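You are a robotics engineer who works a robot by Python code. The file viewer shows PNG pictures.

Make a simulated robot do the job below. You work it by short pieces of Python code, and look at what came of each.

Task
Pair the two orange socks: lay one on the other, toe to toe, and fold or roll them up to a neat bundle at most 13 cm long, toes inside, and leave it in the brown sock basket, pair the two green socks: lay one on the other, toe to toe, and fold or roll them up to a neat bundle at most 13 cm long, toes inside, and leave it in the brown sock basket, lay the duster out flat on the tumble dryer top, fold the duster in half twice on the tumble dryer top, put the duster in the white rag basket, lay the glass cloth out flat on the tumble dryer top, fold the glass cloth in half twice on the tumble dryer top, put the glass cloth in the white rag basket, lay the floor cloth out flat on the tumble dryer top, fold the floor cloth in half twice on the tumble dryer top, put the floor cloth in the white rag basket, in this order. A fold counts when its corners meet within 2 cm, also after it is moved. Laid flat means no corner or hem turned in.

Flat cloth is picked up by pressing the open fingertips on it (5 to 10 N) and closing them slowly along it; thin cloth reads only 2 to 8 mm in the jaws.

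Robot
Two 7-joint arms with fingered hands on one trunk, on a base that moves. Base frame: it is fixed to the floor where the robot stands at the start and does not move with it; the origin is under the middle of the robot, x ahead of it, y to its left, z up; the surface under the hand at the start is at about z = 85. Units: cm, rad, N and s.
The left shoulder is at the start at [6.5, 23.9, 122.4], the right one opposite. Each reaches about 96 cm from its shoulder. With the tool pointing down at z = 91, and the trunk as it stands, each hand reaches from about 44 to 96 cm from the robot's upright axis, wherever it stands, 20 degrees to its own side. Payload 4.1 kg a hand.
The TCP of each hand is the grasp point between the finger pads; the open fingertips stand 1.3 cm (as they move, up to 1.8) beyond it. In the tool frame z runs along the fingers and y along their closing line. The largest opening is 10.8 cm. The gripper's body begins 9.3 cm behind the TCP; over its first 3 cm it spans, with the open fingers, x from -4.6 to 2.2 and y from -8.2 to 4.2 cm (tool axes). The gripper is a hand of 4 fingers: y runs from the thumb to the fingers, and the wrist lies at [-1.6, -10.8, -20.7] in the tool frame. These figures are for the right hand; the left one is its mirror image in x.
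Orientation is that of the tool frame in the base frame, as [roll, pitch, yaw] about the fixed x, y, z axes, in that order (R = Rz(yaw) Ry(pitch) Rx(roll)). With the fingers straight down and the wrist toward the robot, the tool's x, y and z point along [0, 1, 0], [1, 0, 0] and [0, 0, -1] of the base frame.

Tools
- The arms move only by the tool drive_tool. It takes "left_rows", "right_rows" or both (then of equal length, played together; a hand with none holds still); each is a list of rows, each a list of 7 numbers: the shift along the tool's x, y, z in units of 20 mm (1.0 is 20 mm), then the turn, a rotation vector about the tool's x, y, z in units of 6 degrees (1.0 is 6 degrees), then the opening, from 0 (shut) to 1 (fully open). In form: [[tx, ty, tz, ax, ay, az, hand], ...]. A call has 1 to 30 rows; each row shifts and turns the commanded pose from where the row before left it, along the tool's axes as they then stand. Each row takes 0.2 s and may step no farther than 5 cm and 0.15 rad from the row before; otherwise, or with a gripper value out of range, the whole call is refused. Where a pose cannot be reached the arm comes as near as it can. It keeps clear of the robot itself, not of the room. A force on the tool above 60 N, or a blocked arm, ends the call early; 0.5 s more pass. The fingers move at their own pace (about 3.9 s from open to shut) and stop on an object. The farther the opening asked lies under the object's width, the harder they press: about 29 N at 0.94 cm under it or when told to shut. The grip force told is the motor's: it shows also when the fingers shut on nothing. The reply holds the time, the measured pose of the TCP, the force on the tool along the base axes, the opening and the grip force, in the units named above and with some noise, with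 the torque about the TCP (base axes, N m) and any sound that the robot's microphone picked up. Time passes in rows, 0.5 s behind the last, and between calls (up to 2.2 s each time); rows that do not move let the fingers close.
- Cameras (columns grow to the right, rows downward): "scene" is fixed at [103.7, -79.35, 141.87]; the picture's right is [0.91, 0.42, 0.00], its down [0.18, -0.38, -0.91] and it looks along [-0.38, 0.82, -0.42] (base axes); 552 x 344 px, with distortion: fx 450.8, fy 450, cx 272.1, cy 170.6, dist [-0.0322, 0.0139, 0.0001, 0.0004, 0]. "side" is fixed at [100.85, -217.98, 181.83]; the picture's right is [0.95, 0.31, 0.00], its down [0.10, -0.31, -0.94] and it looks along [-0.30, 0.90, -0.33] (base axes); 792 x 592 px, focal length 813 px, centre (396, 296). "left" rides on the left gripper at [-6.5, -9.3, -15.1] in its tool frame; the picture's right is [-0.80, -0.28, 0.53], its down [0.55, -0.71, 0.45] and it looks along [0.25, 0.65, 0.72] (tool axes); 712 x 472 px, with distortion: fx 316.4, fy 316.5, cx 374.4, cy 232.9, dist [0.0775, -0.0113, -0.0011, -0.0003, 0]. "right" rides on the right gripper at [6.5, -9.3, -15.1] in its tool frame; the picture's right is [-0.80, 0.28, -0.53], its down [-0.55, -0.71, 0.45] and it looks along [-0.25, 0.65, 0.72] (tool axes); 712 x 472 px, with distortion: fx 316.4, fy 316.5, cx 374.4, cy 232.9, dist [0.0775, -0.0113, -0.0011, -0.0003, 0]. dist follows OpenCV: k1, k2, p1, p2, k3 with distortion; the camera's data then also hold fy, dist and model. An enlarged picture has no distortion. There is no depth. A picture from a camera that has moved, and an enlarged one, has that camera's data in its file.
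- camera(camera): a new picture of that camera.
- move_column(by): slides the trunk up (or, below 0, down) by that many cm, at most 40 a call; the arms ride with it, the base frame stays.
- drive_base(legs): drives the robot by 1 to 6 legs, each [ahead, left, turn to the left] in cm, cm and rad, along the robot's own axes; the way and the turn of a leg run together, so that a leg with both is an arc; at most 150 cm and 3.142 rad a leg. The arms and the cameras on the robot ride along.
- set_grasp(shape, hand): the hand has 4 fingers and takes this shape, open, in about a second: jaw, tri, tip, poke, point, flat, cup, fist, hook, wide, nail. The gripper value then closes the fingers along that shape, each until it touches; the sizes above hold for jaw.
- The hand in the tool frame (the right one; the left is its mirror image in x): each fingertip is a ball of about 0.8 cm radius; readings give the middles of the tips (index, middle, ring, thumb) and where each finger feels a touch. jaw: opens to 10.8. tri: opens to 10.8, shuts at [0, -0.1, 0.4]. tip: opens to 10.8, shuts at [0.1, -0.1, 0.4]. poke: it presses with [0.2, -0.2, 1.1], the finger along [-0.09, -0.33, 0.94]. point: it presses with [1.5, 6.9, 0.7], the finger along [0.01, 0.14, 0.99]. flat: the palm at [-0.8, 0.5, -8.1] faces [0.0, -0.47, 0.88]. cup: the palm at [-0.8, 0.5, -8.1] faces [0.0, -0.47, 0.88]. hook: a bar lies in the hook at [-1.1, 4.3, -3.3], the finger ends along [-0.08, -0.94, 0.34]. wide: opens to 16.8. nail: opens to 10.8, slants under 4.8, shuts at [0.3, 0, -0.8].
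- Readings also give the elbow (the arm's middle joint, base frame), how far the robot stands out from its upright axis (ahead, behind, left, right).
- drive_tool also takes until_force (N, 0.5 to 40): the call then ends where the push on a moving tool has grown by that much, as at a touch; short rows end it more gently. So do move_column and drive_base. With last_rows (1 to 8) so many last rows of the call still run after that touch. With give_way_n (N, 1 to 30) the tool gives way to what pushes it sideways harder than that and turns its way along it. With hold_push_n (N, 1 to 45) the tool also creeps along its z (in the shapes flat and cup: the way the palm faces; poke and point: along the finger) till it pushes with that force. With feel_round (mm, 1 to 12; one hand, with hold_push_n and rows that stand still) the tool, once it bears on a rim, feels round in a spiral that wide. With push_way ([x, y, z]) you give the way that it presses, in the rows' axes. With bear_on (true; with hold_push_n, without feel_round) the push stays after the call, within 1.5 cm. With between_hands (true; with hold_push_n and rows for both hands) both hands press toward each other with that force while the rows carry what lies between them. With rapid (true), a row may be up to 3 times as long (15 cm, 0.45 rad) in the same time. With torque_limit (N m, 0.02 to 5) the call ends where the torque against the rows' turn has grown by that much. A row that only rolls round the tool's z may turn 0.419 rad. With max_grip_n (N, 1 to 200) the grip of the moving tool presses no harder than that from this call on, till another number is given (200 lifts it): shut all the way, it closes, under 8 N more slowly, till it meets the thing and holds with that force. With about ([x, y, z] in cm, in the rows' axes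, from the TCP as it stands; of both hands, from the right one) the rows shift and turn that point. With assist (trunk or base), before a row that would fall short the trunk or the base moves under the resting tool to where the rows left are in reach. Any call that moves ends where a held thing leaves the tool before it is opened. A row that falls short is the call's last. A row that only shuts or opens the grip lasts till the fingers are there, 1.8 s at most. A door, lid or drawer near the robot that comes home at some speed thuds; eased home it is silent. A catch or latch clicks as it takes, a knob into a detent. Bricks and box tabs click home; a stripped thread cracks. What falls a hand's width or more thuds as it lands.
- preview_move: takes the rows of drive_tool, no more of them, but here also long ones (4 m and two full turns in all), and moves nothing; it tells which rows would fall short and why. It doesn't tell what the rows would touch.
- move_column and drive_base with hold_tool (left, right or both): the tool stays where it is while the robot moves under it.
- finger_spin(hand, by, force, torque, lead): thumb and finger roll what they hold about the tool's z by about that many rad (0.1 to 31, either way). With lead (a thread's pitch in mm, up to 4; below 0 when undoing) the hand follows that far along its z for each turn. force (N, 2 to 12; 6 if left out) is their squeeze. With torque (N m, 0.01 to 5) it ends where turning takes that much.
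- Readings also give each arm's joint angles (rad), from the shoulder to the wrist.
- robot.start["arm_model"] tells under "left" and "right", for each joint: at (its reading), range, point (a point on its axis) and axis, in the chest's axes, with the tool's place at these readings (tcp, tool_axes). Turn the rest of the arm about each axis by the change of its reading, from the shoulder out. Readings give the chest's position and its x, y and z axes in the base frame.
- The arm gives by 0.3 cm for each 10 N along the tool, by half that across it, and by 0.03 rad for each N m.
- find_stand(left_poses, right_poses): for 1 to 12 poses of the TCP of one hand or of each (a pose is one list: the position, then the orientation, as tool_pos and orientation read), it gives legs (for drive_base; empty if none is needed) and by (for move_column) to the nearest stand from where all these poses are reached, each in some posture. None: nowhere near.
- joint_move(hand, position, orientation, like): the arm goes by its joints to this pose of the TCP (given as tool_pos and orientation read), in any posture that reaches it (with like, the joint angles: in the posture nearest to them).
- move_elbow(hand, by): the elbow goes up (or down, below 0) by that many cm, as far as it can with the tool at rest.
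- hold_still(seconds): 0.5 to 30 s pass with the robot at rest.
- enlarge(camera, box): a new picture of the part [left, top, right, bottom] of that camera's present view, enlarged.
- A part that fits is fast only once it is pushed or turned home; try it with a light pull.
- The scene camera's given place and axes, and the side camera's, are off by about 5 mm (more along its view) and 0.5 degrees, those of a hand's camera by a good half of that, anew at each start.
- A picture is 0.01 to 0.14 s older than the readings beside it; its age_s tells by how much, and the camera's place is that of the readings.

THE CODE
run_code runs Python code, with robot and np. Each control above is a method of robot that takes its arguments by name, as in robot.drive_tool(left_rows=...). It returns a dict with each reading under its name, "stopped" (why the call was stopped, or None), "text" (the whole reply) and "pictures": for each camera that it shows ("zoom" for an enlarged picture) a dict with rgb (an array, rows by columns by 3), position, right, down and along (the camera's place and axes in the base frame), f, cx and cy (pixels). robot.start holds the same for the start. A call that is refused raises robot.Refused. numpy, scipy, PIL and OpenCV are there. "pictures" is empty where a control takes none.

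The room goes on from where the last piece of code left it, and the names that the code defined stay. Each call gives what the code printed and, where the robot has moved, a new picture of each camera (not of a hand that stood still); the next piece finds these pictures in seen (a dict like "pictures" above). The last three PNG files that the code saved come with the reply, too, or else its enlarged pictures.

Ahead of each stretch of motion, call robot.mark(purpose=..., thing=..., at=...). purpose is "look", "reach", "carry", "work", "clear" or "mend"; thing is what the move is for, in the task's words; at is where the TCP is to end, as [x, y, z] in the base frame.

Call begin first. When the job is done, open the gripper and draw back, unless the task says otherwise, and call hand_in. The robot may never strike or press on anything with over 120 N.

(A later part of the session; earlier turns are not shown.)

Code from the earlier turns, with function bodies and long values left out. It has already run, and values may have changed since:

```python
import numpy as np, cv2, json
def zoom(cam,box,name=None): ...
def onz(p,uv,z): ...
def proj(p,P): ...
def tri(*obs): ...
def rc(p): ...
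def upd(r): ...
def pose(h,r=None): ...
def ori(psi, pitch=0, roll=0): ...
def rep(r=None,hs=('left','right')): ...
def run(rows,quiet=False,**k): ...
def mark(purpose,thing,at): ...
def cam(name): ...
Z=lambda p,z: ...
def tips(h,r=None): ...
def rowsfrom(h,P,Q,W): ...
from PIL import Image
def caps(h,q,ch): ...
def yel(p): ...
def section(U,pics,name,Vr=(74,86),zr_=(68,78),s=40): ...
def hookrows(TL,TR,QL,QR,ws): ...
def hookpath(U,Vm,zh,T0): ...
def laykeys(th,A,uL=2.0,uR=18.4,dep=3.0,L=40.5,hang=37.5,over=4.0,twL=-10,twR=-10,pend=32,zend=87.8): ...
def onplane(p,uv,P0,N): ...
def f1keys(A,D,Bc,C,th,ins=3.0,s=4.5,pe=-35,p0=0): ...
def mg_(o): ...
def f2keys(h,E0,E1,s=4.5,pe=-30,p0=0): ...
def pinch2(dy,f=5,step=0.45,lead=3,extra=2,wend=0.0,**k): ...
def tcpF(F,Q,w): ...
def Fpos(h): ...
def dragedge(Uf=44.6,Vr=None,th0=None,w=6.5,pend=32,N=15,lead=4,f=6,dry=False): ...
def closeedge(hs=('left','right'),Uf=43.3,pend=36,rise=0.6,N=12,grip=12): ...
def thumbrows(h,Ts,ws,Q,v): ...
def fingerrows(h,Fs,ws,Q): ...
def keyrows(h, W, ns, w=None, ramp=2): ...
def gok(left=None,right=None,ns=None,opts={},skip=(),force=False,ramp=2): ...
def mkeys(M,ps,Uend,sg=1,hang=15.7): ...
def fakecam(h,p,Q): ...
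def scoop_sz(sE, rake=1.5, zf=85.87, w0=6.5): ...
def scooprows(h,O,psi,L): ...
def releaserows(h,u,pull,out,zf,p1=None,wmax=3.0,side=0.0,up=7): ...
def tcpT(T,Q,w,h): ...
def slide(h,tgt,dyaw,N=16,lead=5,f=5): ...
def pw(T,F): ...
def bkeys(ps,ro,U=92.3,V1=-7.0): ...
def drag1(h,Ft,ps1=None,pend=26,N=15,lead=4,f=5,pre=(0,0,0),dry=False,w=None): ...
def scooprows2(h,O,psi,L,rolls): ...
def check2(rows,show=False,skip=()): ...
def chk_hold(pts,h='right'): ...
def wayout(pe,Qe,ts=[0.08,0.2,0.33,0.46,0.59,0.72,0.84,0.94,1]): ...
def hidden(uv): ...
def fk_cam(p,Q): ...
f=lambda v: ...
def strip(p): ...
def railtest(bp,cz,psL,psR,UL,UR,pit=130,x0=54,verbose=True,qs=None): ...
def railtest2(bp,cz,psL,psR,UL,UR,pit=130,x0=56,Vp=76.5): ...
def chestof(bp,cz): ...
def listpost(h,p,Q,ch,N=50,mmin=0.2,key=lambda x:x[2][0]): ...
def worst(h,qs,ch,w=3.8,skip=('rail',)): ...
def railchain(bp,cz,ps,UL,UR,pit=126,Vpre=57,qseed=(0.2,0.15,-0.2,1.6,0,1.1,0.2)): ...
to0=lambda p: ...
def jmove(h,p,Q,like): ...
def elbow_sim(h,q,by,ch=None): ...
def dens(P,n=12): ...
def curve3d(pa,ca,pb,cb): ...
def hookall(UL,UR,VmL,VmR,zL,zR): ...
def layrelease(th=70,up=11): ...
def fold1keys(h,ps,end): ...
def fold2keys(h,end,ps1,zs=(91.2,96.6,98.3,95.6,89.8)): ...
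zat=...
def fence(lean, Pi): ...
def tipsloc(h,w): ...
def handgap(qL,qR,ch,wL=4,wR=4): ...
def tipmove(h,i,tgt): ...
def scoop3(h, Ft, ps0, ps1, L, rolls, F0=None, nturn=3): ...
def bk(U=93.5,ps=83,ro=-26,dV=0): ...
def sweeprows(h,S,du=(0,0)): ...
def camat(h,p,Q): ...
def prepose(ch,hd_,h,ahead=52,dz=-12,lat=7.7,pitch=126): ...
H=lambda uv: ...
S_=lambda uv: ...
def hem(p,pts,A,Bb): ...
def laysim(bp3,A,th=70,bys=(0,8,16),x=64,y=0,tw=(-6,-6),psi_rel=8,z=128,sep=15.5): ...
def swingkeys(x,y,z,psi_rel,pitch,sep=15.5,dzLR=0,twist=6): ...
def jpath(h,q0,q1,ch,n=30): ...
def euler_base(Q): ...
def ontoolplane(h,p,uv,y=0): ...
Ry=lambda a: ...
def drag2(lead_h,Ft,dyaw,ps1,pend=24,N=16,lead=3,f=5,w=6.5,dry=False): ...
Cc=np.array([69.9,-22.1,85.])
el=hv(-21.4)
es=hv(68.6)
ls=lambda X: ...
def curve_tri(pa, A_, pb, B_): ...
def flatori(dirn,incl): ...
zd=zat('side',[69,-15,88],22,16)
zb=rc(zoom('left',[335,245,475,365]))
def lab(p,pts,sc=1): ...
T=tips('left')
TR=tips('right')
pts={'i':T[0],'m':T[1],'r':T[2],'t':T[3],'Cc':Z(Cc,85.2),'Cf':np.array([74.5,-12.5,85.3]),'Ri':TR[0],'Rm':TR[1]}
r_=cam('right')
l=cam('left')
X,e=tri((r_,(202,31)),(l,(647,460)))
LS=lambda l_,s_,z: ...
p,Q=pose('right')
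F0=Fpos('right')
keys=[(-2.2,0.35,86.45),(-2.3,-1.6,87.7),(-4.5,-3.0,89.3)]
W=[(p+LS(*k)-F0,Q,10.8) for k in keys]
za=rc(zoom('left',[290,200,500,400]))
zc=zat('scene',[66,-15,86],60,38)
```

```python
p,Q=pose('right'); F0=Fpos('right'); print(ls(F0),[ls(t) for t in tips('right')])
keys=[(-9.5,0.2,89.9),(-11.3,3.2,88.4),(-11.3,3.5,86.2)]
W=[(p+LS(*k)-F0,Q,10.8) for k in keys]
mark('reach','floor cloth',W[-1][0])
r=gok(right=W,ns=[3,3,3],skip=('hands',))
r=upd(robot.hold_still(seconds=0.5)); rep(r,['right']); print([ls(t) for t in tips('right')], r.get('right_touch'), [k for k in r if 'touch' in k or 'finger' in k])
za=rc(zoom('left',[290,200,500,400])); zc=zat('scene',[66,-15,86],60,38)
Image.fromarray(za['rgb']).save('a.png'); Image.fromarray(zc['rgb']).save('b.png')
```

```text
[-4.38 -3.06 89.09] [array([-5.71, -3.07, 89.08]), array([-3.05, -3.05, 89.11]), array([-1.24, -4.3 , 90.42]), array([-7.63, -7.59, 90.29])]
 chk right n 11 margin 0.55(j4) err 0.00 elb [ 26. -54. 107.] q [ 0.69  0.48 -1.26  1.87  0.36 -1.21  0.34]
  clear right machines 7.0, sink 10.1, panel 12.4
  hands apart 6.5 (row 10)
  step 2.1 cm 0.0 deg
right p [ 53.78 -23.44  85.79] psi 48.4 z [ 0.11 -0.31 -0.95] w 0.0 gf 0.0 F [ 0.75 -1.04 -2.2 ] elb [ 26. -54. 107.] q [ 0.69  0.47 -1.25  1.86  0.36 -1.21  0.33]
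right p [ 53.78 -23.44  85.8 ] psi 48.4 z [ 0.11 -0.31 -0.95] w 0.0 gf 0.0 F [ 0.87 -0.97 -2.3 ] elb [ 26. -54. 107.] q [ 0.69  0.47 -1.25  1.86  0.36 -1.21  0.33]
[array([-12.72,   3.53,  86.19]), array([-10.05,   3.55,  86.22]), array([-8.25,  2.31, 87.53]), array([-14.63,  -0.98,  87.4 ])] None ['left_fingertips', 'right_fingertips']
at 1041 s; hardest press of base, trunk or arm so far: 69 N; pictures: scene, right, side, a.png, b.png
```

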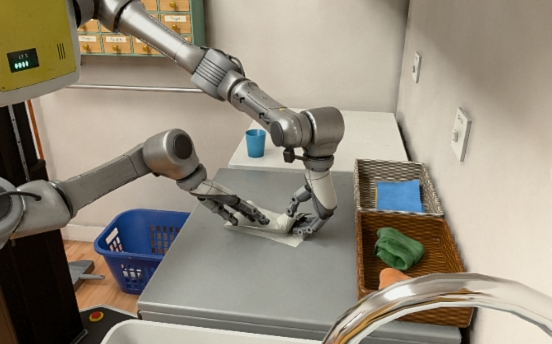

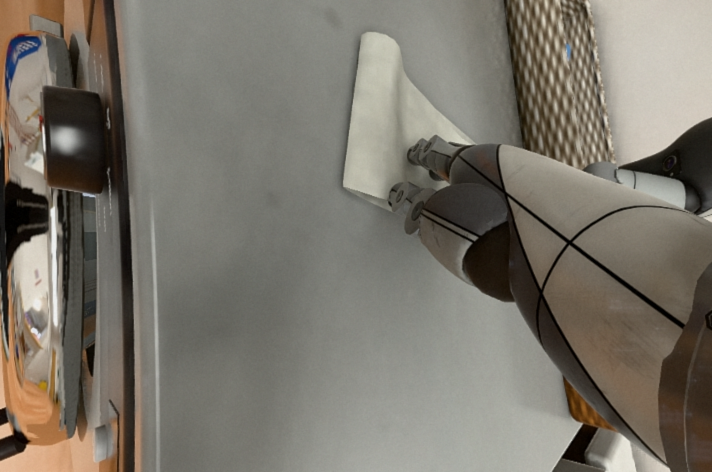

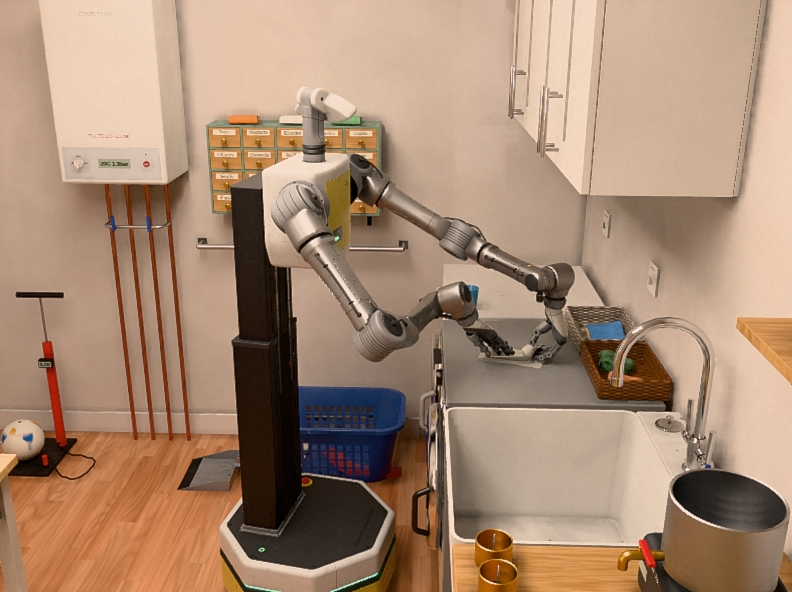

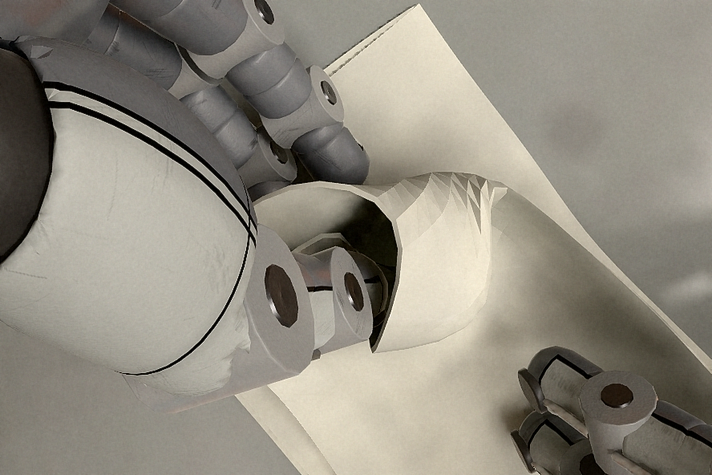

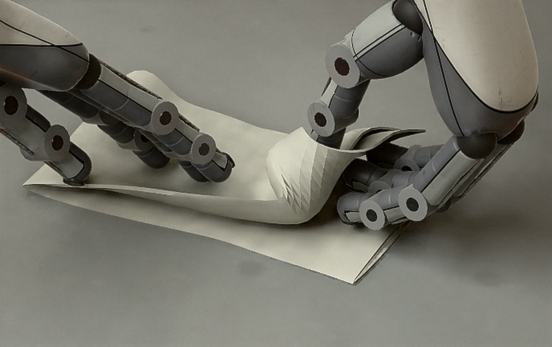

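```python
print(r['text'])
p,Q=pose('left'); F=p+0.8*Q[:,1]+(1.7/2)*Q[:,1]+0.4*Q[:,2]; print(ls(F),ls(Fpos('left')))
def combrows(K,ps=-23.7):
    Fs=[LS(*k[:3]) for k in K]; Qs=[ori(ps+k[5],k[3]) for k in K]; ws=[k[4] for k in K]
    rows,P=fingerrows('left',Fs,ws,Qs)
    for k,q,pp in zip(K,Qs,P):
        t=tipsloc('left',k[4])@q.T+pp; print(k,'i',ls(t[0]),'r',ls(t[2]),'t',ls(t[3]))
    return rows,P
K=[(-1.4,4.3,86.85,-40,1.7,0),(-0.9,3.6,86.7,-40,1.7,0),(-0.2,2.8,86.6,-39.5,1.7,0),(0.6,2.0,86.55,-39,1.7,0),(1.4,1.2,86.5,-38,1.7,0),(2.2,0.5,86.5,-37,1.7,0),(2.9,-0.1,86.55,-36,1.7,0)]
rows,P=combrows(K); check2(rows,skip=('hands',))
```

```text
time: 1040.9
left_tool_pos: [71.15, 2.47, 88.29]
left_orientation: [-2.442, 0.0, 1.429]
left_contact_force: [-2.9, 1.7, -1.0]
left_mean force: [-2.81, 1.73, -1.03]
left_moment: [-0.68, -0.49, 0.13]
left_width: 1.06
left_grasp_force: 0.9
left_shape: jaw
left_fingertips: [[-0.87, 1.99, 0.39], [1.01, 0.96, 0.42], [2.78, 1.01, -0.04], [-0.13, -1.09, 0.32]]
left_joint angles: [1.028, 0.248, -0.901, 0.915, 0.969, -1.541, 0.506]
left_elbow: [44.3, 15.9, 115.9]
right_tool_pos: [58.1, -8.11, 85.8]
right_orientation: [-2.97, 0.287, 2.737]
right_contact_force: [1.1, -0.7, -2.3]
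right_mean force: [1.08, -0.67, -2.26]
right_moment: [0.19, 0.3, -0.01]
right_width: 0.0
right_grasp_force: 0.0
right_shape: flat
right_fingertips: [[1.29, 10.42, -2.61], [-1.15, 11.34, -2.06], [-3.53, 10.59, -2.61], [1.41, 5.39, -3.05]]
right_joint angles: [0.689, 0.475, -1.25, 1.864, 0.36, -1.21, 0.333]
right_elbow: [39.7, -45.1, 107.4]
trunk travel left (down, up): [-84.1, 9.9]
robot x, y, heading: [3.98, -11.85, 0.07]
stands out: [79.0, 29.0, 33.0, 42.0]
chest position: [4.31, -11.75, 133.38]
chest axes: [[0.9973, 0.0729, -0.0046], [-0.0729, 0.9973, 0.0001], [0.0045, 0.0002, 1.0]]
hardest press of base, trunk or arm so far: 69 N
stops so far: 3, the hardest at 64 N
[-1.6   4.68 86.92] [-1.74  4.75 87.03]
(-1.4, 4.3, 86.85, -40, 1.7, 0) i [-1.43  3.42 86.82] r [-1.07  7.07 87.06] t [-3.85  4.52 89.1 ]
(-0.9, 3.6, 86.7, -40, 1.7, 0) i [-0.93  2.72 86.67] r [-0.57  6.37 86.91] t [-3.35  3.82 88.95]
(-0.2, 2.8, 86.6, -39.5, 1.7, 0) i [-0.22  1.92 86.57] r [ 0.13  5.57 86.81] t [-2.67  3.02 88.83]
(0.6, 2.0, 86.55, -39, 1.7, 0) i [ 0.58  1.12 86.52] r [ 0.92  4.77 86.76] t [-1.89  2.22 88.75]
(1.4, 1.2, 86.5, -38, 1.7, 0) i [ 1.38  0.32 86.47] r [ 1.72  3.97 86.72] t [-1.13  1.42 88.66]
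(2.2, 0.5, 86.5, -37, 1.7, 0) i [ 2.18 -0.38 86.47] r [ 2.52  3.27 86.72] t [-0.37  0.72 88.62]
(2.9, -0.1, 86.55, -36, 1.7, 0) i [ 2.88 -0.98 86.52] r [ 3.21  2.67 86.78] t [ 0.3   0.12 88.62]
 chk left n 7 margin 0.43(j4) err 0.00 elb [ 46.  -6. 120.] q [ 1.19  0.04 -0.96  0.47  1.02 -1.34  0.38]
  clear left baskets 3.7, machines 7.4, wallU 20.0
  hands apart 6.5 (row 0)
at 1041 s; hardest press of base, trunk or arm so far: 69 N; pictures: none, as the robot has not moved
```

```python
K=[(-1.55,4.65,86.9,-40,2.0,0),(-1.4,4.4,86.85,-40,2.0,0),(-0.9,3.7,86.65,-39.5,2.0,0),(-0.2,2.9,86.5,-38.5,2.0,0),(0.6,2.1,86.4,-37.5,2.0,0),(1.4,1.3,86.4,-36.5,2.0,0),(2.1,0.6,86.4,-35.5,2.0,0),(2.6,0.1,86.4,-35,2.0,0)]
rows,P=combrows(K)
p,Q=pose('right'); rows.update(rowsfrom('right',[p+[0,0,-0.2]]*len(K),Q,[10.8]*len(K)))
ok=check2(rows,skip=('hands',)); print(robot.preview_move(**rows)['text'][:200])
mark('mend','floor cloth',P[-1])
if ok: r=run(rows)
za=rc(zoom('left',[270,150,550,400])); zc=zat('scene',[66,-15,86],60,38)
Image.fromarray(za['rgb']).save('a.png'); Image.fromarray(zc['rgb']).save('b.png'); print([ls(t) for t in tips('left')],[ls(t) for t in tips('right')])
```

```text
(-1.55, 4.65, 86.9, -40, 2.0, 0) i [-1.58  3.77 86.87] r [-1.22  7.42 87.11] t [-4.23  4.9  89.34]
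(-1.4, 4.4, 86.85, -40, 2.0, 0) i [-1.43  3.52 86.82] r [-1.07  7.17 87.06] t [-4.08  4.65 89.29]
(-0.9, 3.7, 86.65, -39.5, 2.0, 0) i [-0.92  2.82 86.62] r [-0.57  6.47 86.86] t [-3.6   3.95 89.07]
(-0.2, 2.9, 86.5, -38.5, 2.0, 0) i [-0.22  2.02 86.47] r [ 0.12  5.67 86.72] t [-2.95  3.15 88.87]
(0.6, 2.1, 86.4, -37.5, 2.0, 0) i [ 0.58  1.22 86.37] r [ 0.92  4.87 86.62] t [-2.19  2.35 88.72]
(1.4, 1.3, 86.4, -36.5, 2.0, 0) i [ 1.38  0.42 86.37] r [ 1.71  4.07 86.62] t [-1.43  1.55 88.67]
(2.1, 0.6, 86.4, -35.5, 2.0, 0) i [ 2.08 -0.28 86.37] r [ 2.41  3.37 86.63] t [-0.77  0.86 88.62]
(2.6, 0.1, 86.4, -35, 2.0, 0) i [ 2.58 -0.78 86.37] r [ 2.91  2.87 86.63] t [-0.29  0.36 88.6 ]
 chk left n 8 margin 0.46(j6) err 0.00 elb [ 47.  -3. 118.] q [ 1.13  0.1  -0.94  0.65  0.96 -1.38  0.46]
  clear left baskets 4.0, machines 7.5, sink 20.4
 chk right n 8 margin 0.65(j4) err 0.00 elb [ 26. -54. 107.] q [ 0.69  0.47 -1.25  1.86  0.36 -1.21  0.33]
  clear right machines 6.7, panel 12.2, doors 15.0
  hands apart 6.3 (row 2)
every row is in reach
left fingertips at the last pose, as now bent (base frame): [[75.8, -3.6, 86.3], [75.2, -1.6, 86.9], [75.8, 0.1, 87.2], [73.5, -2.4, 88.2]]
right fingertips at the last pose, as 
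left p [ 71.11 -22.49  87.8 ] psi -23.8 z [-0.52  0.23 -0.82] w 1.96 gf 0.0 F [-0.51  0.77 -1.1 ] elb [ 46.  -3. 118.] q [ 1.12  0.1  -0.93  0.67  0.95 -1.38  0.47]
right p [ 53.85 -23.53  85.61] psi 48.5 z [ 0.11 -0.31 -0.95] w 10.37 gf 0.1 F [-0.96 -0.46 -1.4 ] elb [ 26. -54. 107.] q [ 0.69  0.48 -1.25  1.86  0.36 -1.2   0.33]
[array([ 2.47, -0.94, 86.51]), array([ 2.43,  1.05, 86.46]), array([ 2.83,  2.72, 86.76]), array([-0.37,  0.18, 88.58])] [array([-12.63,   3.47,  86.04]), array([-10.1 ,   3.67,  86.18]), array([-8.17,  2.25, 87.39]), array([-14.55,  -1.05,  87.23])]
at 1044 s; hardest press of base, trunk or arm so far: 69 N; pictures: scene, right, left, side, a.png, b.png
```

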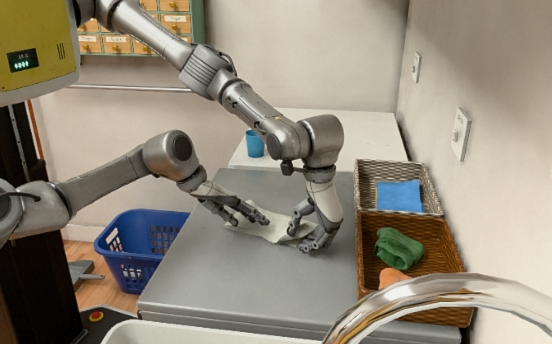

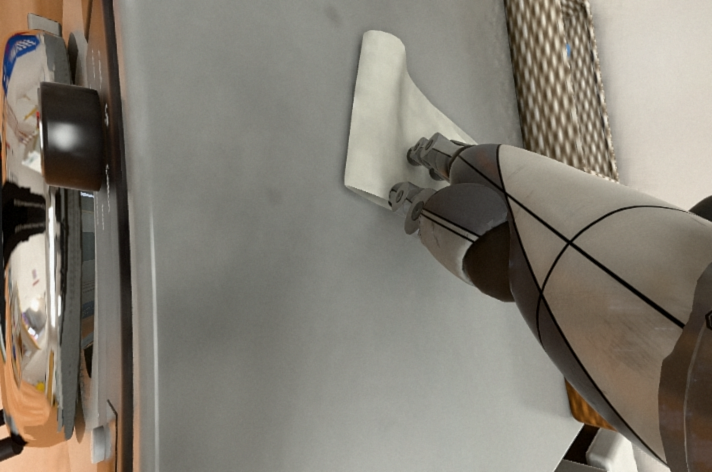

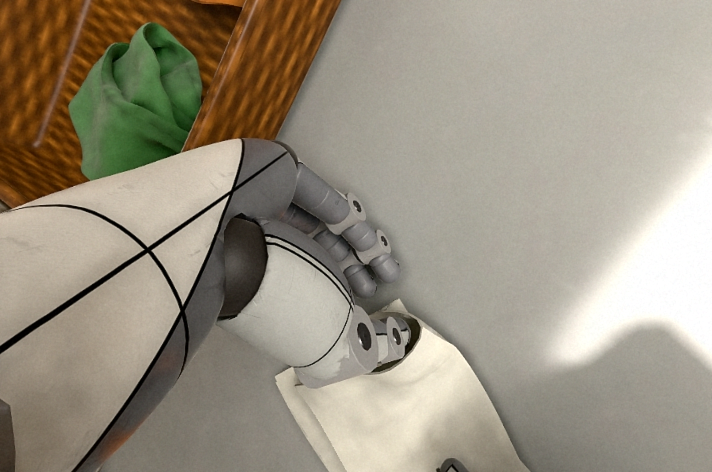

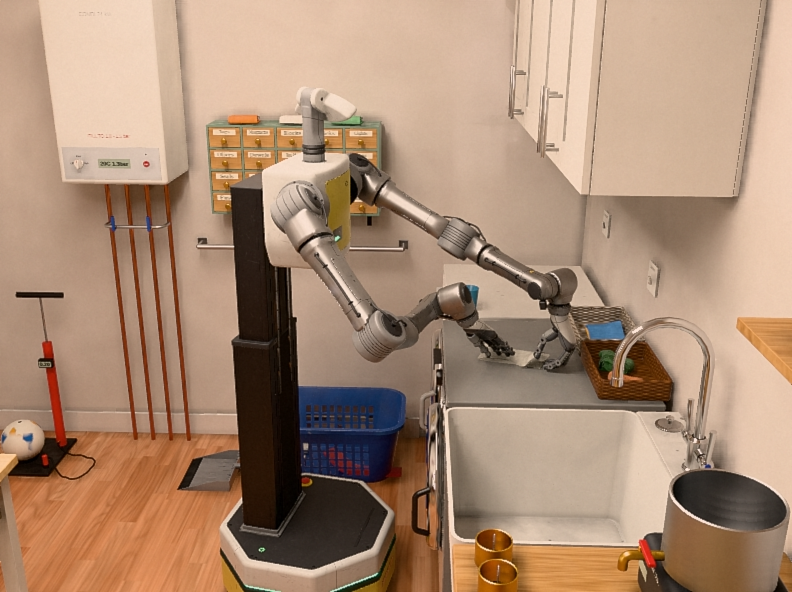

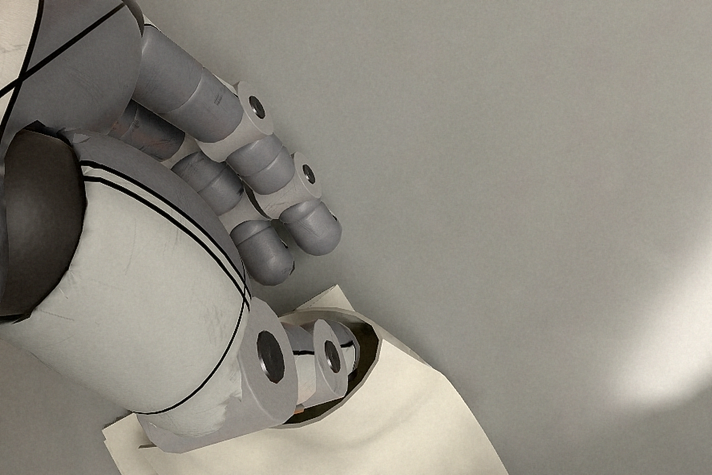

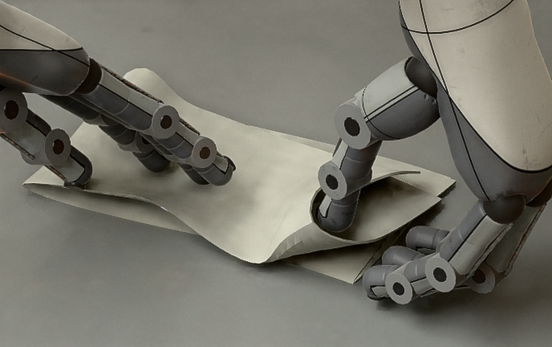

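```python
K=[(2.85,0.4,86.4,-34.5,2.0,0),(3.35,0.9,86.4,-33.5,1.7,0),(4.0,1.4,86.4,-32,1.4,0),(4.7,1.8,86.45,-30,1.4,0),(5.3,2.1,86.7,-28,1.4,0),(5.7,2.3,87.6,-26,1.4,0),(5.7,2.6,89.2,-24,1.4,0),(5.2,3.0,90.6,-23,1.4,0),(4.8,3.3,91.2,-23,1.4,0)]
rows,P=combrows(K)
ok=check2(rows,skip=('hands',)); print(robot.preview_move(**rows)['text'][:100])
mark('clear','floor cloth',P[-1])
if ok: r=run(rows)
za=rc(zoom('left',[230,230,560,470])); zc=zat('scene',[66,-15,86],60,38)
Image.fromarray(za['rgb']).save('a.png'); Image.fromarray(zc['rgb']).save('b.png'); print([ls(t) for t in tips('left')],[ls(t) for t in tips('right')])
```

```text
(2.85, 0.4, 86.4, -34.5, 2.0, 0) i [ 2.83 -0.48 86.37] r [ 3.16  3.17 86.63] t [-0.05  0.66 88.57]
(3.35, 0.9, 86.4, -33.5, 1.7, 0) i [ 3.33  0.02 86.37] r [ 3.65  3.67 86.63] t [ 0.66  1.13 88.35]
(4.0, 1.4, 86.4, -32, 1.4, 0) i [ 3.98  0.52 86.37] r [ 4.3   4.17 86.64] t [ 1.51  1.6  88.12]
(4.7, 1.8, 86.45, -30, 1.4, 0) i [ 4.68  0.92 86.42] r [ 4.99  4.57 86.69] t [ 2.15  2.   88.09]
(5.3, 2.1, 86.7, -28, 1.4, 0) i [ 5.28  1.22 86.67] r [ 5.58  4.87 86.95] t [ 2.7   2.3  88.25]
(5.7, 2.3, 87.6, -26, 1.4, 0) i [ 5.68  1.42 87.57] r [ 5.97  5.07 87.86] t [ 3.04  2.5  89.05]
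(5.7, 2.6, 89.2, -24, 1.4, 0) i [ 5.68  1.72 89.17] r [ 5.96  5.37 89.46] t [ 3.    2.81 90.56]
(5.2, 3.0, 90.6, -23, 1.4, 0) i [ 5.18  2.12 90.57] r [ 5.46  5.77 90.86] t [ 2.47  3.21 91.91]
(4.8, 3.3, 91.2, -23, 1.4, 0) i [ 4.78  2.42 91.17] r [ 5.06  6.07 91.46] t [ 2.07  3.51 92.51]
 chk left n 9 margin 0.50(j2) err 0.00 elb [ 48.   5. 116.] q [ 1.03  0.29 -0.89  1.06  0.82 -1.37  0.6 ]
  clear left baskets 2.9, machines 7.8, wallU 18.9
  hands apart 8.4 (row 0)
every row is in reach
left fingertips at the last pose, as now bent (base frame): [[78.5, -0.5, 91.1
left p [ 74.34 -20.21  92.15] psi -23.5 z [-0.36  0.15 -0.92] w 1.44 gf 0.0 F [ 0.53  1.51 -0.8 ] elb [ 48.   5. 116.] q [ 1.03  0.3  -0.91  1.07  0.84 -1.37  0.61]
[array([ 4.57,  2.52, 91.19]), array([ 4.62,  4.39, 91.21]), array([ 4.93,  6.04, 91.57]), array([ 1.86,  3.48, 92.45])] [array([-12.63,   3.42,  86.17]), array([-9.95,  3.58, 86.08]), array([-8.19,  2.25, 87.38]), array([-14.57,  -1.05,  87.21])]
at 1046 s; hardest press of base, trunk or arm so far: 69 N; pictures: scene, left, side, a.png, b.png
```

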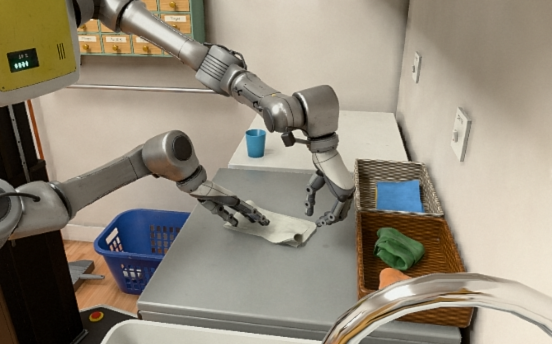

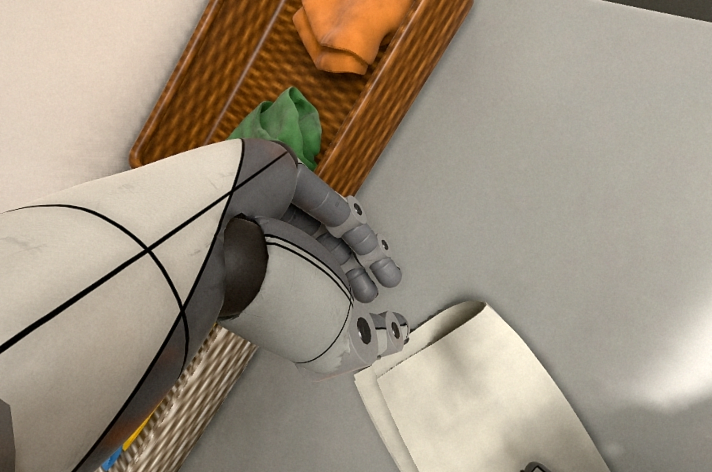

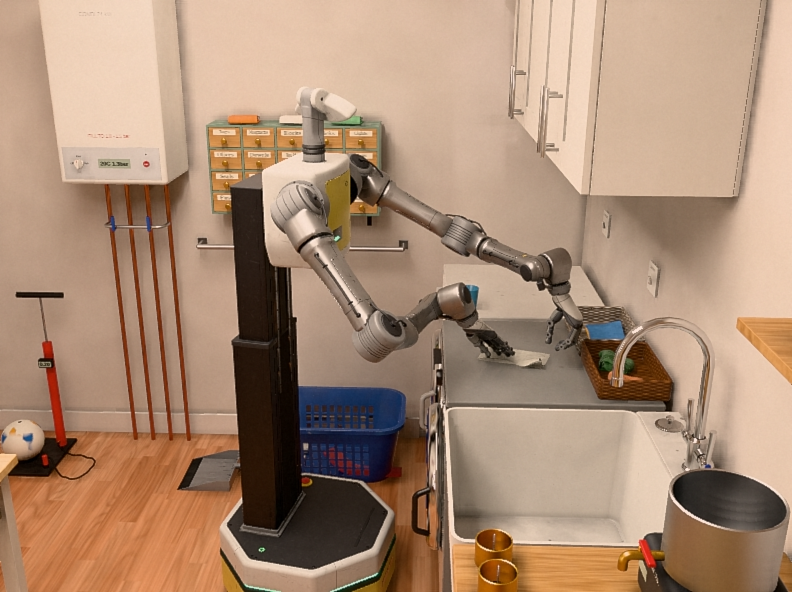

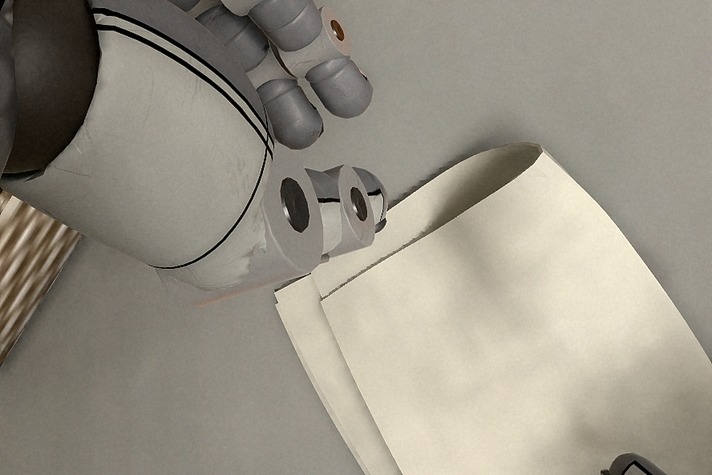

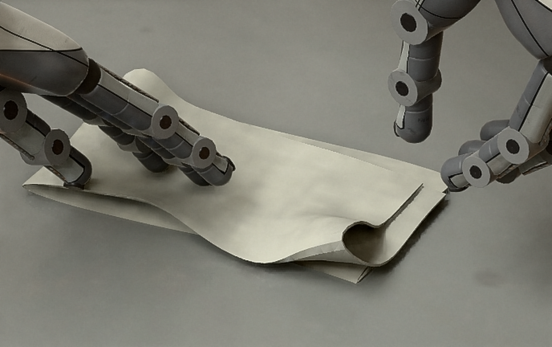

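```python
zb=rc(zoom('left',[335,345,415,405])); zb2=rc(zoom('left',[410,280,520,360])); zc=zat('scene',[72,-16,86],24,15); zd=zat('side',[72,-16,86],20,15)
Image.fromarray(np.vstack([zb['rgb'],zb2['rgb']])).save('a.png'); Image.fromarray(zc['rgb']).save('b.png'); Image.fromarray(zd['rgb']).save('c.png')
```

```text
at 1046 s; hardest press of base, trunk or arm so far: 69 N; pictures: a.png, b.png, c.png
```

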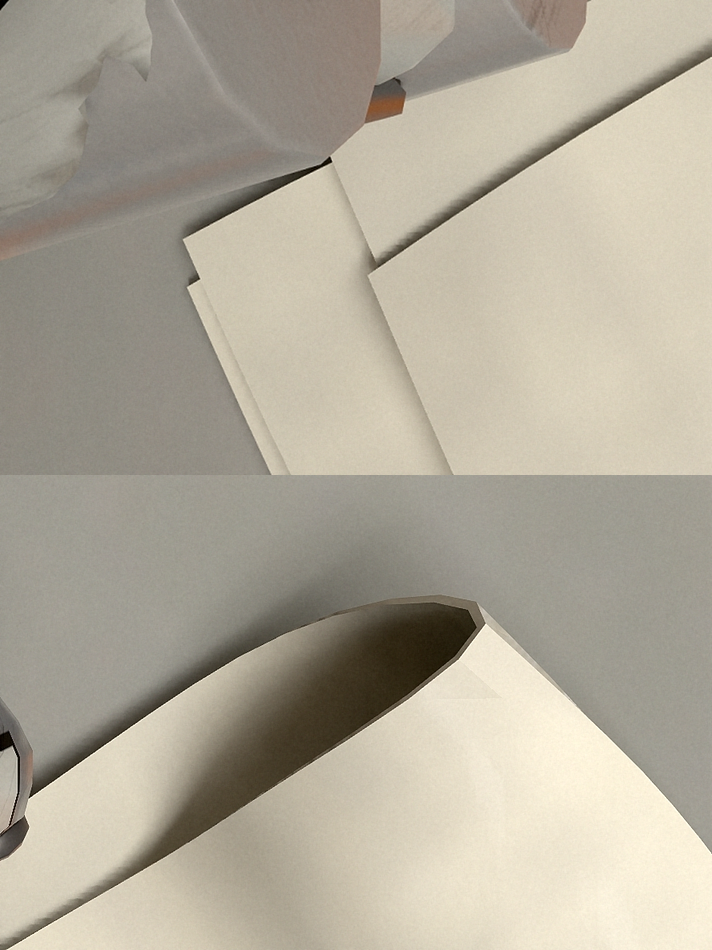

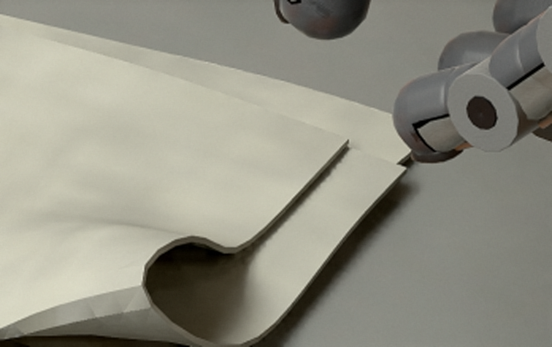

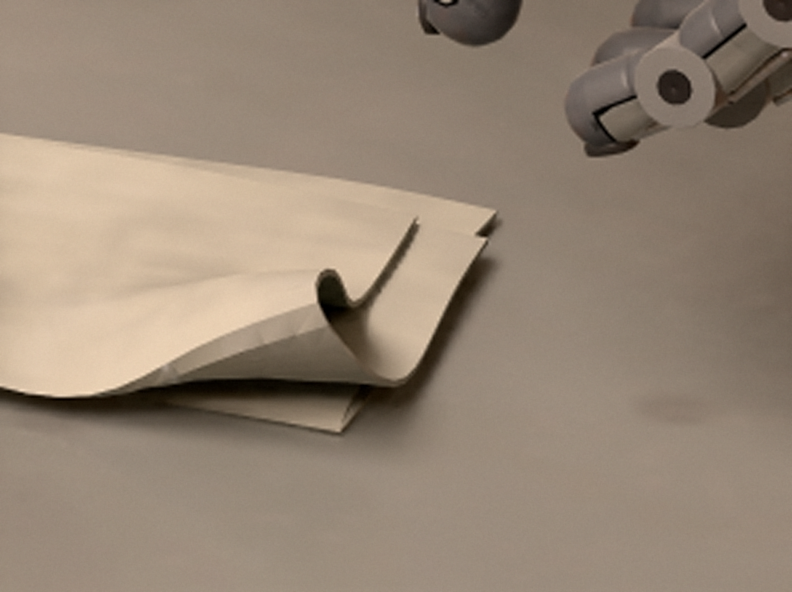

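```python
for n,uv,z in [('L1',(188,286),85.1),('L2',(183,239),85.3),('L3 near',(331,160),85.5),('L4',(368,274),85.7)]: print(n,ls(onz(zb,uv,z)))
for n,uv,z in [('L3',(406,167),85.5),('L4',(349,141),85.7)]: print('scene',n,ls(onz(zc,uv,z)))
for n,uv,z in [('L2',(497,210),85.3),('L3',(487,238),85.5),('L4',(417,218),85.7),('Cc',(341,432),85.2)]: print('side',n,ls(onz(zd,uv,z)))
X,e=tri((zb2,(482,140)),(zc,(145,283))); print('pocket crease end',ls(X),e)
X,e=tri((zd,(318,290)),(zc,(145,283))); print('pocket crease end',ls(X),e)
for uv,z in (((30,320),85.5),((250,175),85.6),((400,122),86)): print(ls(onz(zb2,uv,z)))
l=cam('left'); r_=cam('right'); z1=zat('scene',[64,-15,86],55,35)
def orthoLS(p,z,lr=(-22,6),sr=(-6,15),s=22):
    H=int((sr[1]-sr[0])*s); W=int((lr[1]-lr[0])*s); Sg,Lg=np.meshgrid(sr[1]-(np.arange(H)+.5)/s,lr[0]+(np.arange(W)+.5)/s,indexing='ij')
    P=Cc[None]+Lg.reshape(-1,1)*el+Sg.reshape(-1,1)*es; P[:,2]=z; uv=proj(p,P).astype(np.float32)
    im=cv2.remap(np.ascontiguousarray(p['rgb']),uv[:,0].reshape(H,W),uv[:,1].reshape(H,W),cv2.INTER_CUBIC); ov=im.copy()
    for a in range(int(np.ceil(lr[0]/2)*2),lr[1],2): c=int((a-lr[0])*s); cv2.line(ov,(c,0),(c,H),(255,255,255),1); cv2.putText(im,str(a),(c-8,12),0,.4,(255,0,0),1)
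    for a in range(int(np.ceil(sr[0]/2)*2),sr[1],2): c=int((sr[1]-a)*s); cv2.line(ov,(0,c),(W,c),(255,255,255),1); cv2.putText(im,str(a),(2,c+4),0,.4,(255,0,0),1)
    return cv2.addWeighted(ov,.2,im,.8,0)
Image.fromarray(np.vstack([np.hstack([orthoLS(l,85.6),orthoLS(r_,85.6)]),np.hstack([orthoLS(z1,85.6),orthoLS(zat('side',[64,-15,86],42,30),85.6)])])).save('a.png')
```

```text
L1 [ 0.13 11.24 85.1 ]
L2 [ 0.53 10.94 85.3 ]
L3 near [ 0.43  9.03 85.5 ]
L4 [-0.61  9.14 85.7 ]
scene L3 [ 1.5   8.73 85.5 ]
scene L4 [ 0.21  8.74 85.7 ]
side L2 [-0.03 12.76 85.3 ]
side L3 [ 0.23 10.92 85.5 ]
side L4 [-1.1  10.85 85.7 ]
side Cc [-0.19  1.85 85.2 ]
pocket crease end [ 0.28 -0.99 87.86] [0.33, 0.33]
pocket crease end [ 0.49 -1.52 88.88] [0.67, 0.67]
[ 0.91  5.07 85.5 ]
[ 0.99  1.62 85.6 ]
[ 0.59 -0.32 86.  ]
at 1046 s; hardest press of base, trunk or arm so far: 69 N; pictures: a.png
```

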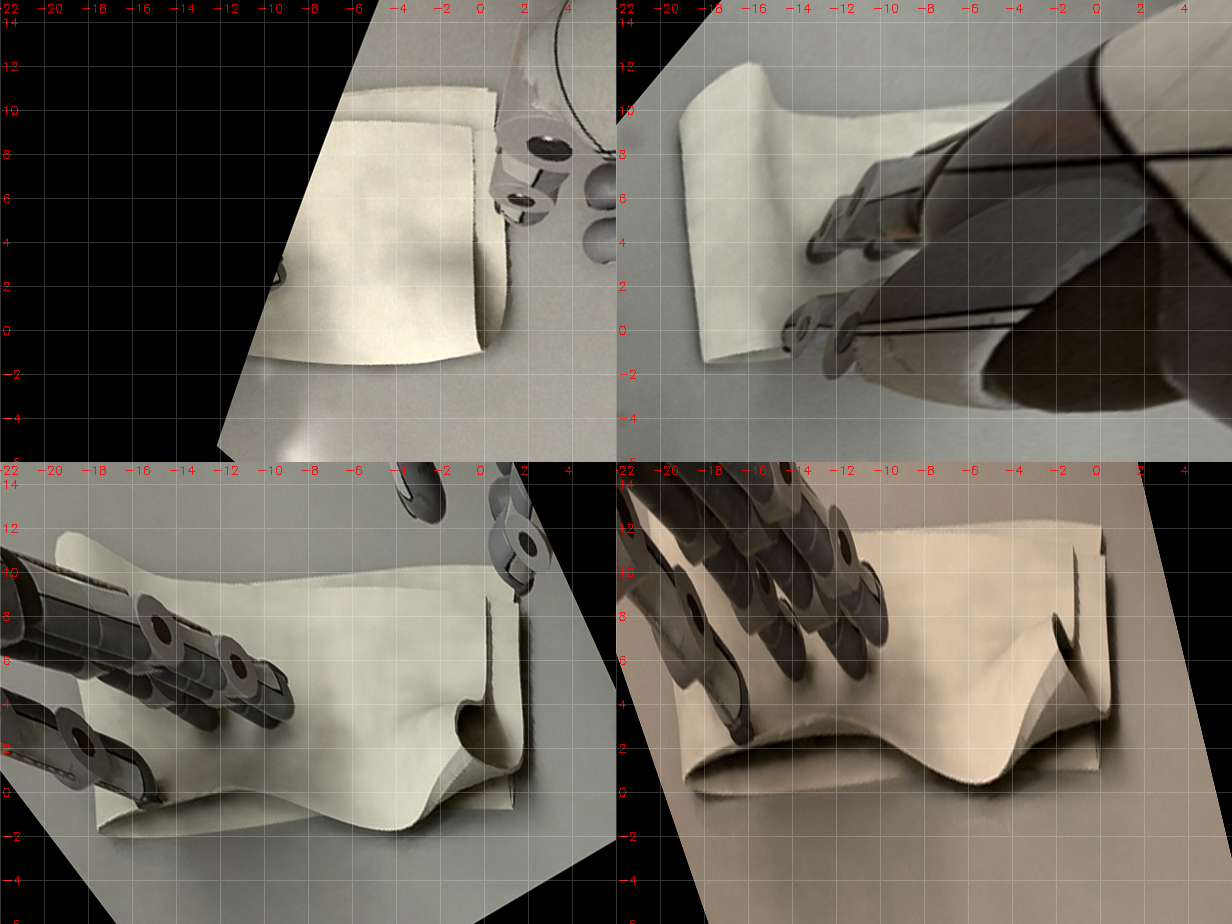

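```python
def Fkey(l_,s_,z,ps,pi,w,roll=0):
    q=ori(ps,pi,roll); return (tcpF(LS(l_,s_,z),q,w),q,w)
W=[Fkey(2.0,-3.0,91.0,-22.5,-28,0.0),Fkey(-2.4,-6.6,88.6,-21.4,-33,0.0),Fkey(-3.5,-6.3,86.15,-21.4,-34,0.0)]
for k in W:
    t=tipsloc('left',0)@k[1].T+k[0]; print([ls(x) for x in t])
mark('mend','floor cloth',W[-1][0])
r=gok(left=W,ns=[3,3,3],skip=('hands',))
za=rc(zoom('left',[300,200,560,440])); zc=zat('scene',[66,-19,86],50,32)
Image.fromarray(za['rgb']).save('a.png'); Image.fromarray(zc['rgb']).save('b.png'); print([ls(t) for t in tips('left')],[ls(t) for t in tips('right')])
```

```text
[array([ 2.  , -3.88, 90.97]), array([ 2.04, -2.  , 90.97]), array([ 2.22, -0.22, 91.25]), array([ 0.63, -2.97, 91.89])]
[array([-2.39, -7.48, 88.57]), array([-2.39, -5.6 , 88.57]), array([-2.21, -3.82, 88.84]), array([-3.69, -6.6 , 89.61])]
[array([-3.49, -7.18, 86.12]), array([-3.49, -5.3 , 86.12]), array([-3.31, -3.52, 86.38]), array([-4.77, -6.3 , 87.18])]
 chk left n 11 margin 0.49(j6) err 0.00 elb [ 45.   0. 113.] q [ 0.98  0.15 -0.97  1.06  0.84 -1.5   0.77]
  clear left machines 6.9, baskets 7.7, sink 16.5
  hands apart 4.6 (row 8)
  step 2.3 cm 1.7 deg
left p [ 64.11 -26.51  86.94] psi -21.5 z [-0.52  0.21 -0.83] w 0.0 gf 2.6 F [-1.78  1.43  0.1 ] elb [ 45.   0. 113.] q [ 0.98  0.14 -0.95  1.05  0.83 -1.5   0.76]
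[array([-3.63, -7.1 , 86.29]), array([-3.62, -5.19, 86.5 ]), array([-3.47, -3.55, 86.59]), array([-4.48, -6.37, 86.9 ])] [array([-12.59,   3.52,  86.1 ]), array([-9.93,  3.62, 86.  ]), array([-8.18,  2.23, 87.36]), array([-14.56,  -1.07,  87.19])]
at 1050 s; hardest press of base, trunk or arm so far: 69 N; pictures: scene, left, side, a.png, b.png
```

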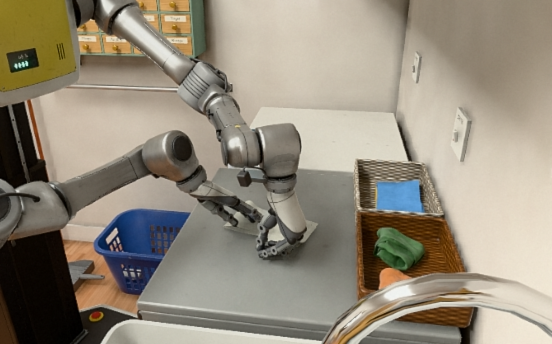

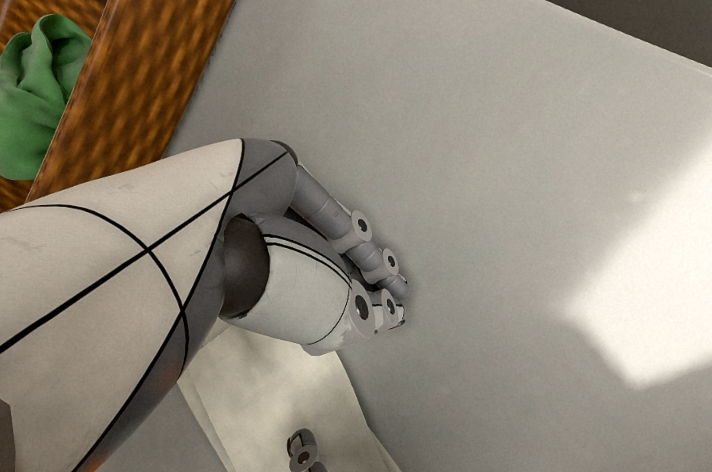

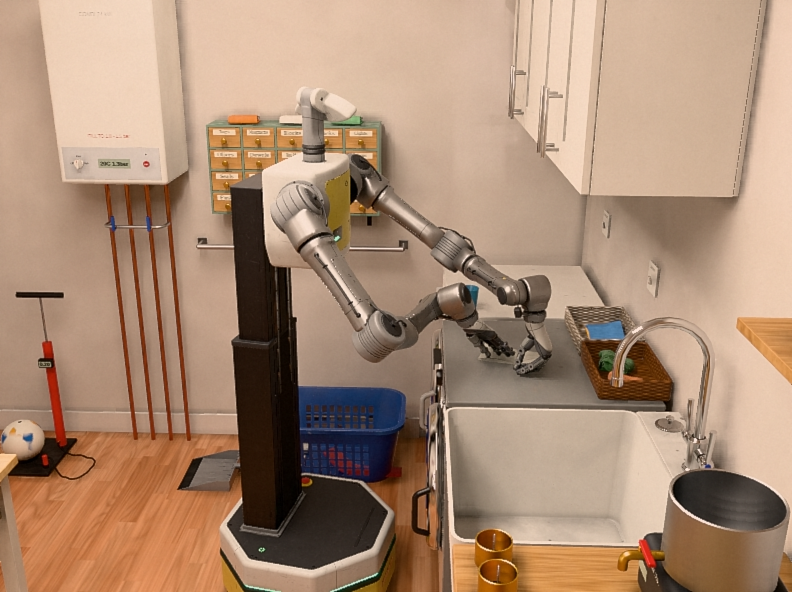

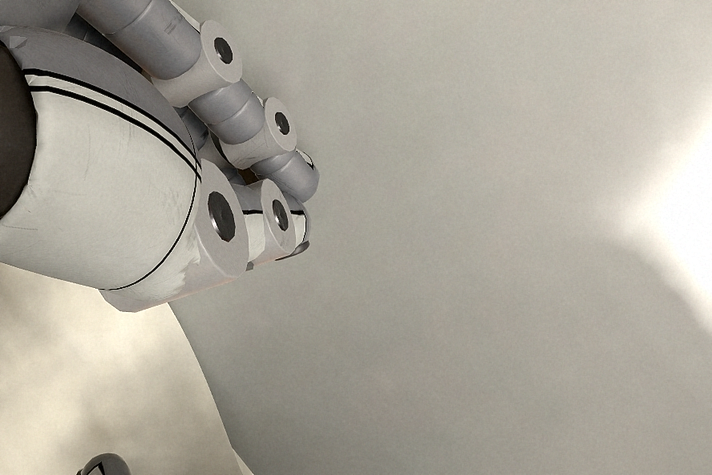

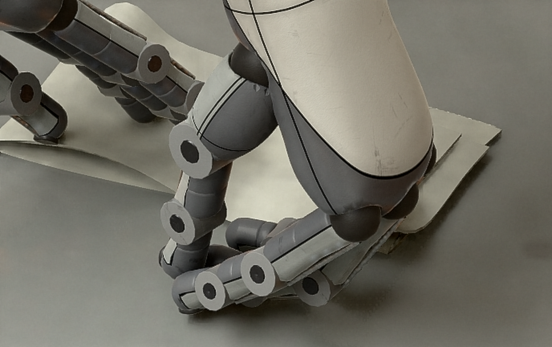

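```python
p,Q=pose('left')
P=[p+es*d+np.array([0,0,-dz]) for d,dz in ((0.2,0.15),(0.6,0.3),(1.1,0.3),(1.6,0.3),(2.1,0.3),(2.55,0.3),(2.85,0.3),(2.95,0.3))]
rows=rowsfrom('left',P,Q,[0]*len(P)); ok=check2(rows,skip=('hands',))
mark('mend','floor cloth',P[-1])
if ok: r=run(rows)
zc=zat('scene',[68,-17,86],40,25); zd=zat('side',[68,-17,86],30,22); l=cam('left')
Image.fromarray(zd['rgb']).save('c.png'); Image.fromarray(zc['rgb']).save('b.png'); print([ls(t) for t in tips('left')],[ls(t) for t in tips('right')])
Image.fromarray(np.hstack([orthoLS(l,85.6),orthoLS(zc,85.6)])).save('a.png')
```

```text
chk left n 8 margin 0.51(j6) err 0.00 elb [ 45.   2. 113.] q [ 0.96  0.19 -0.94  1.08  0.83 -1.5   0.73]
  clear left machines 6.7, baskets 8.8, sink 17.0
  hands apart 3.9 (row 7)
left p [ 65.14 -23.72  86.61] psi -21.5 z [-0.52  0.21 -0.83] w 0.0 gf 12.2 F [-1.49  1.35 -0.5 ] elb [ 45.   2. 113.] q [ 0.96  0.2  -0.96  1.09  0.85 -1.49  0.74]
[array([-3.69, -4.13, 85.96]), array([-3.74, -2.22, 86.15]), array([-3.82, -0.5 , 86.66]), array([-4.3 , -3.4 , 86.64])] [array([-12.58,   3.52,  86.14]), array([-9.94,  3.52, 86.19]), array([-8.18,  2.22, 87.4 ]), array([-14.56,  -1.07,  87.22])]
at 1053 s; hardest press of base, trunk or arm so far: 69 N; pictures: scene, left, side, c.png, b.png, a.png
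```

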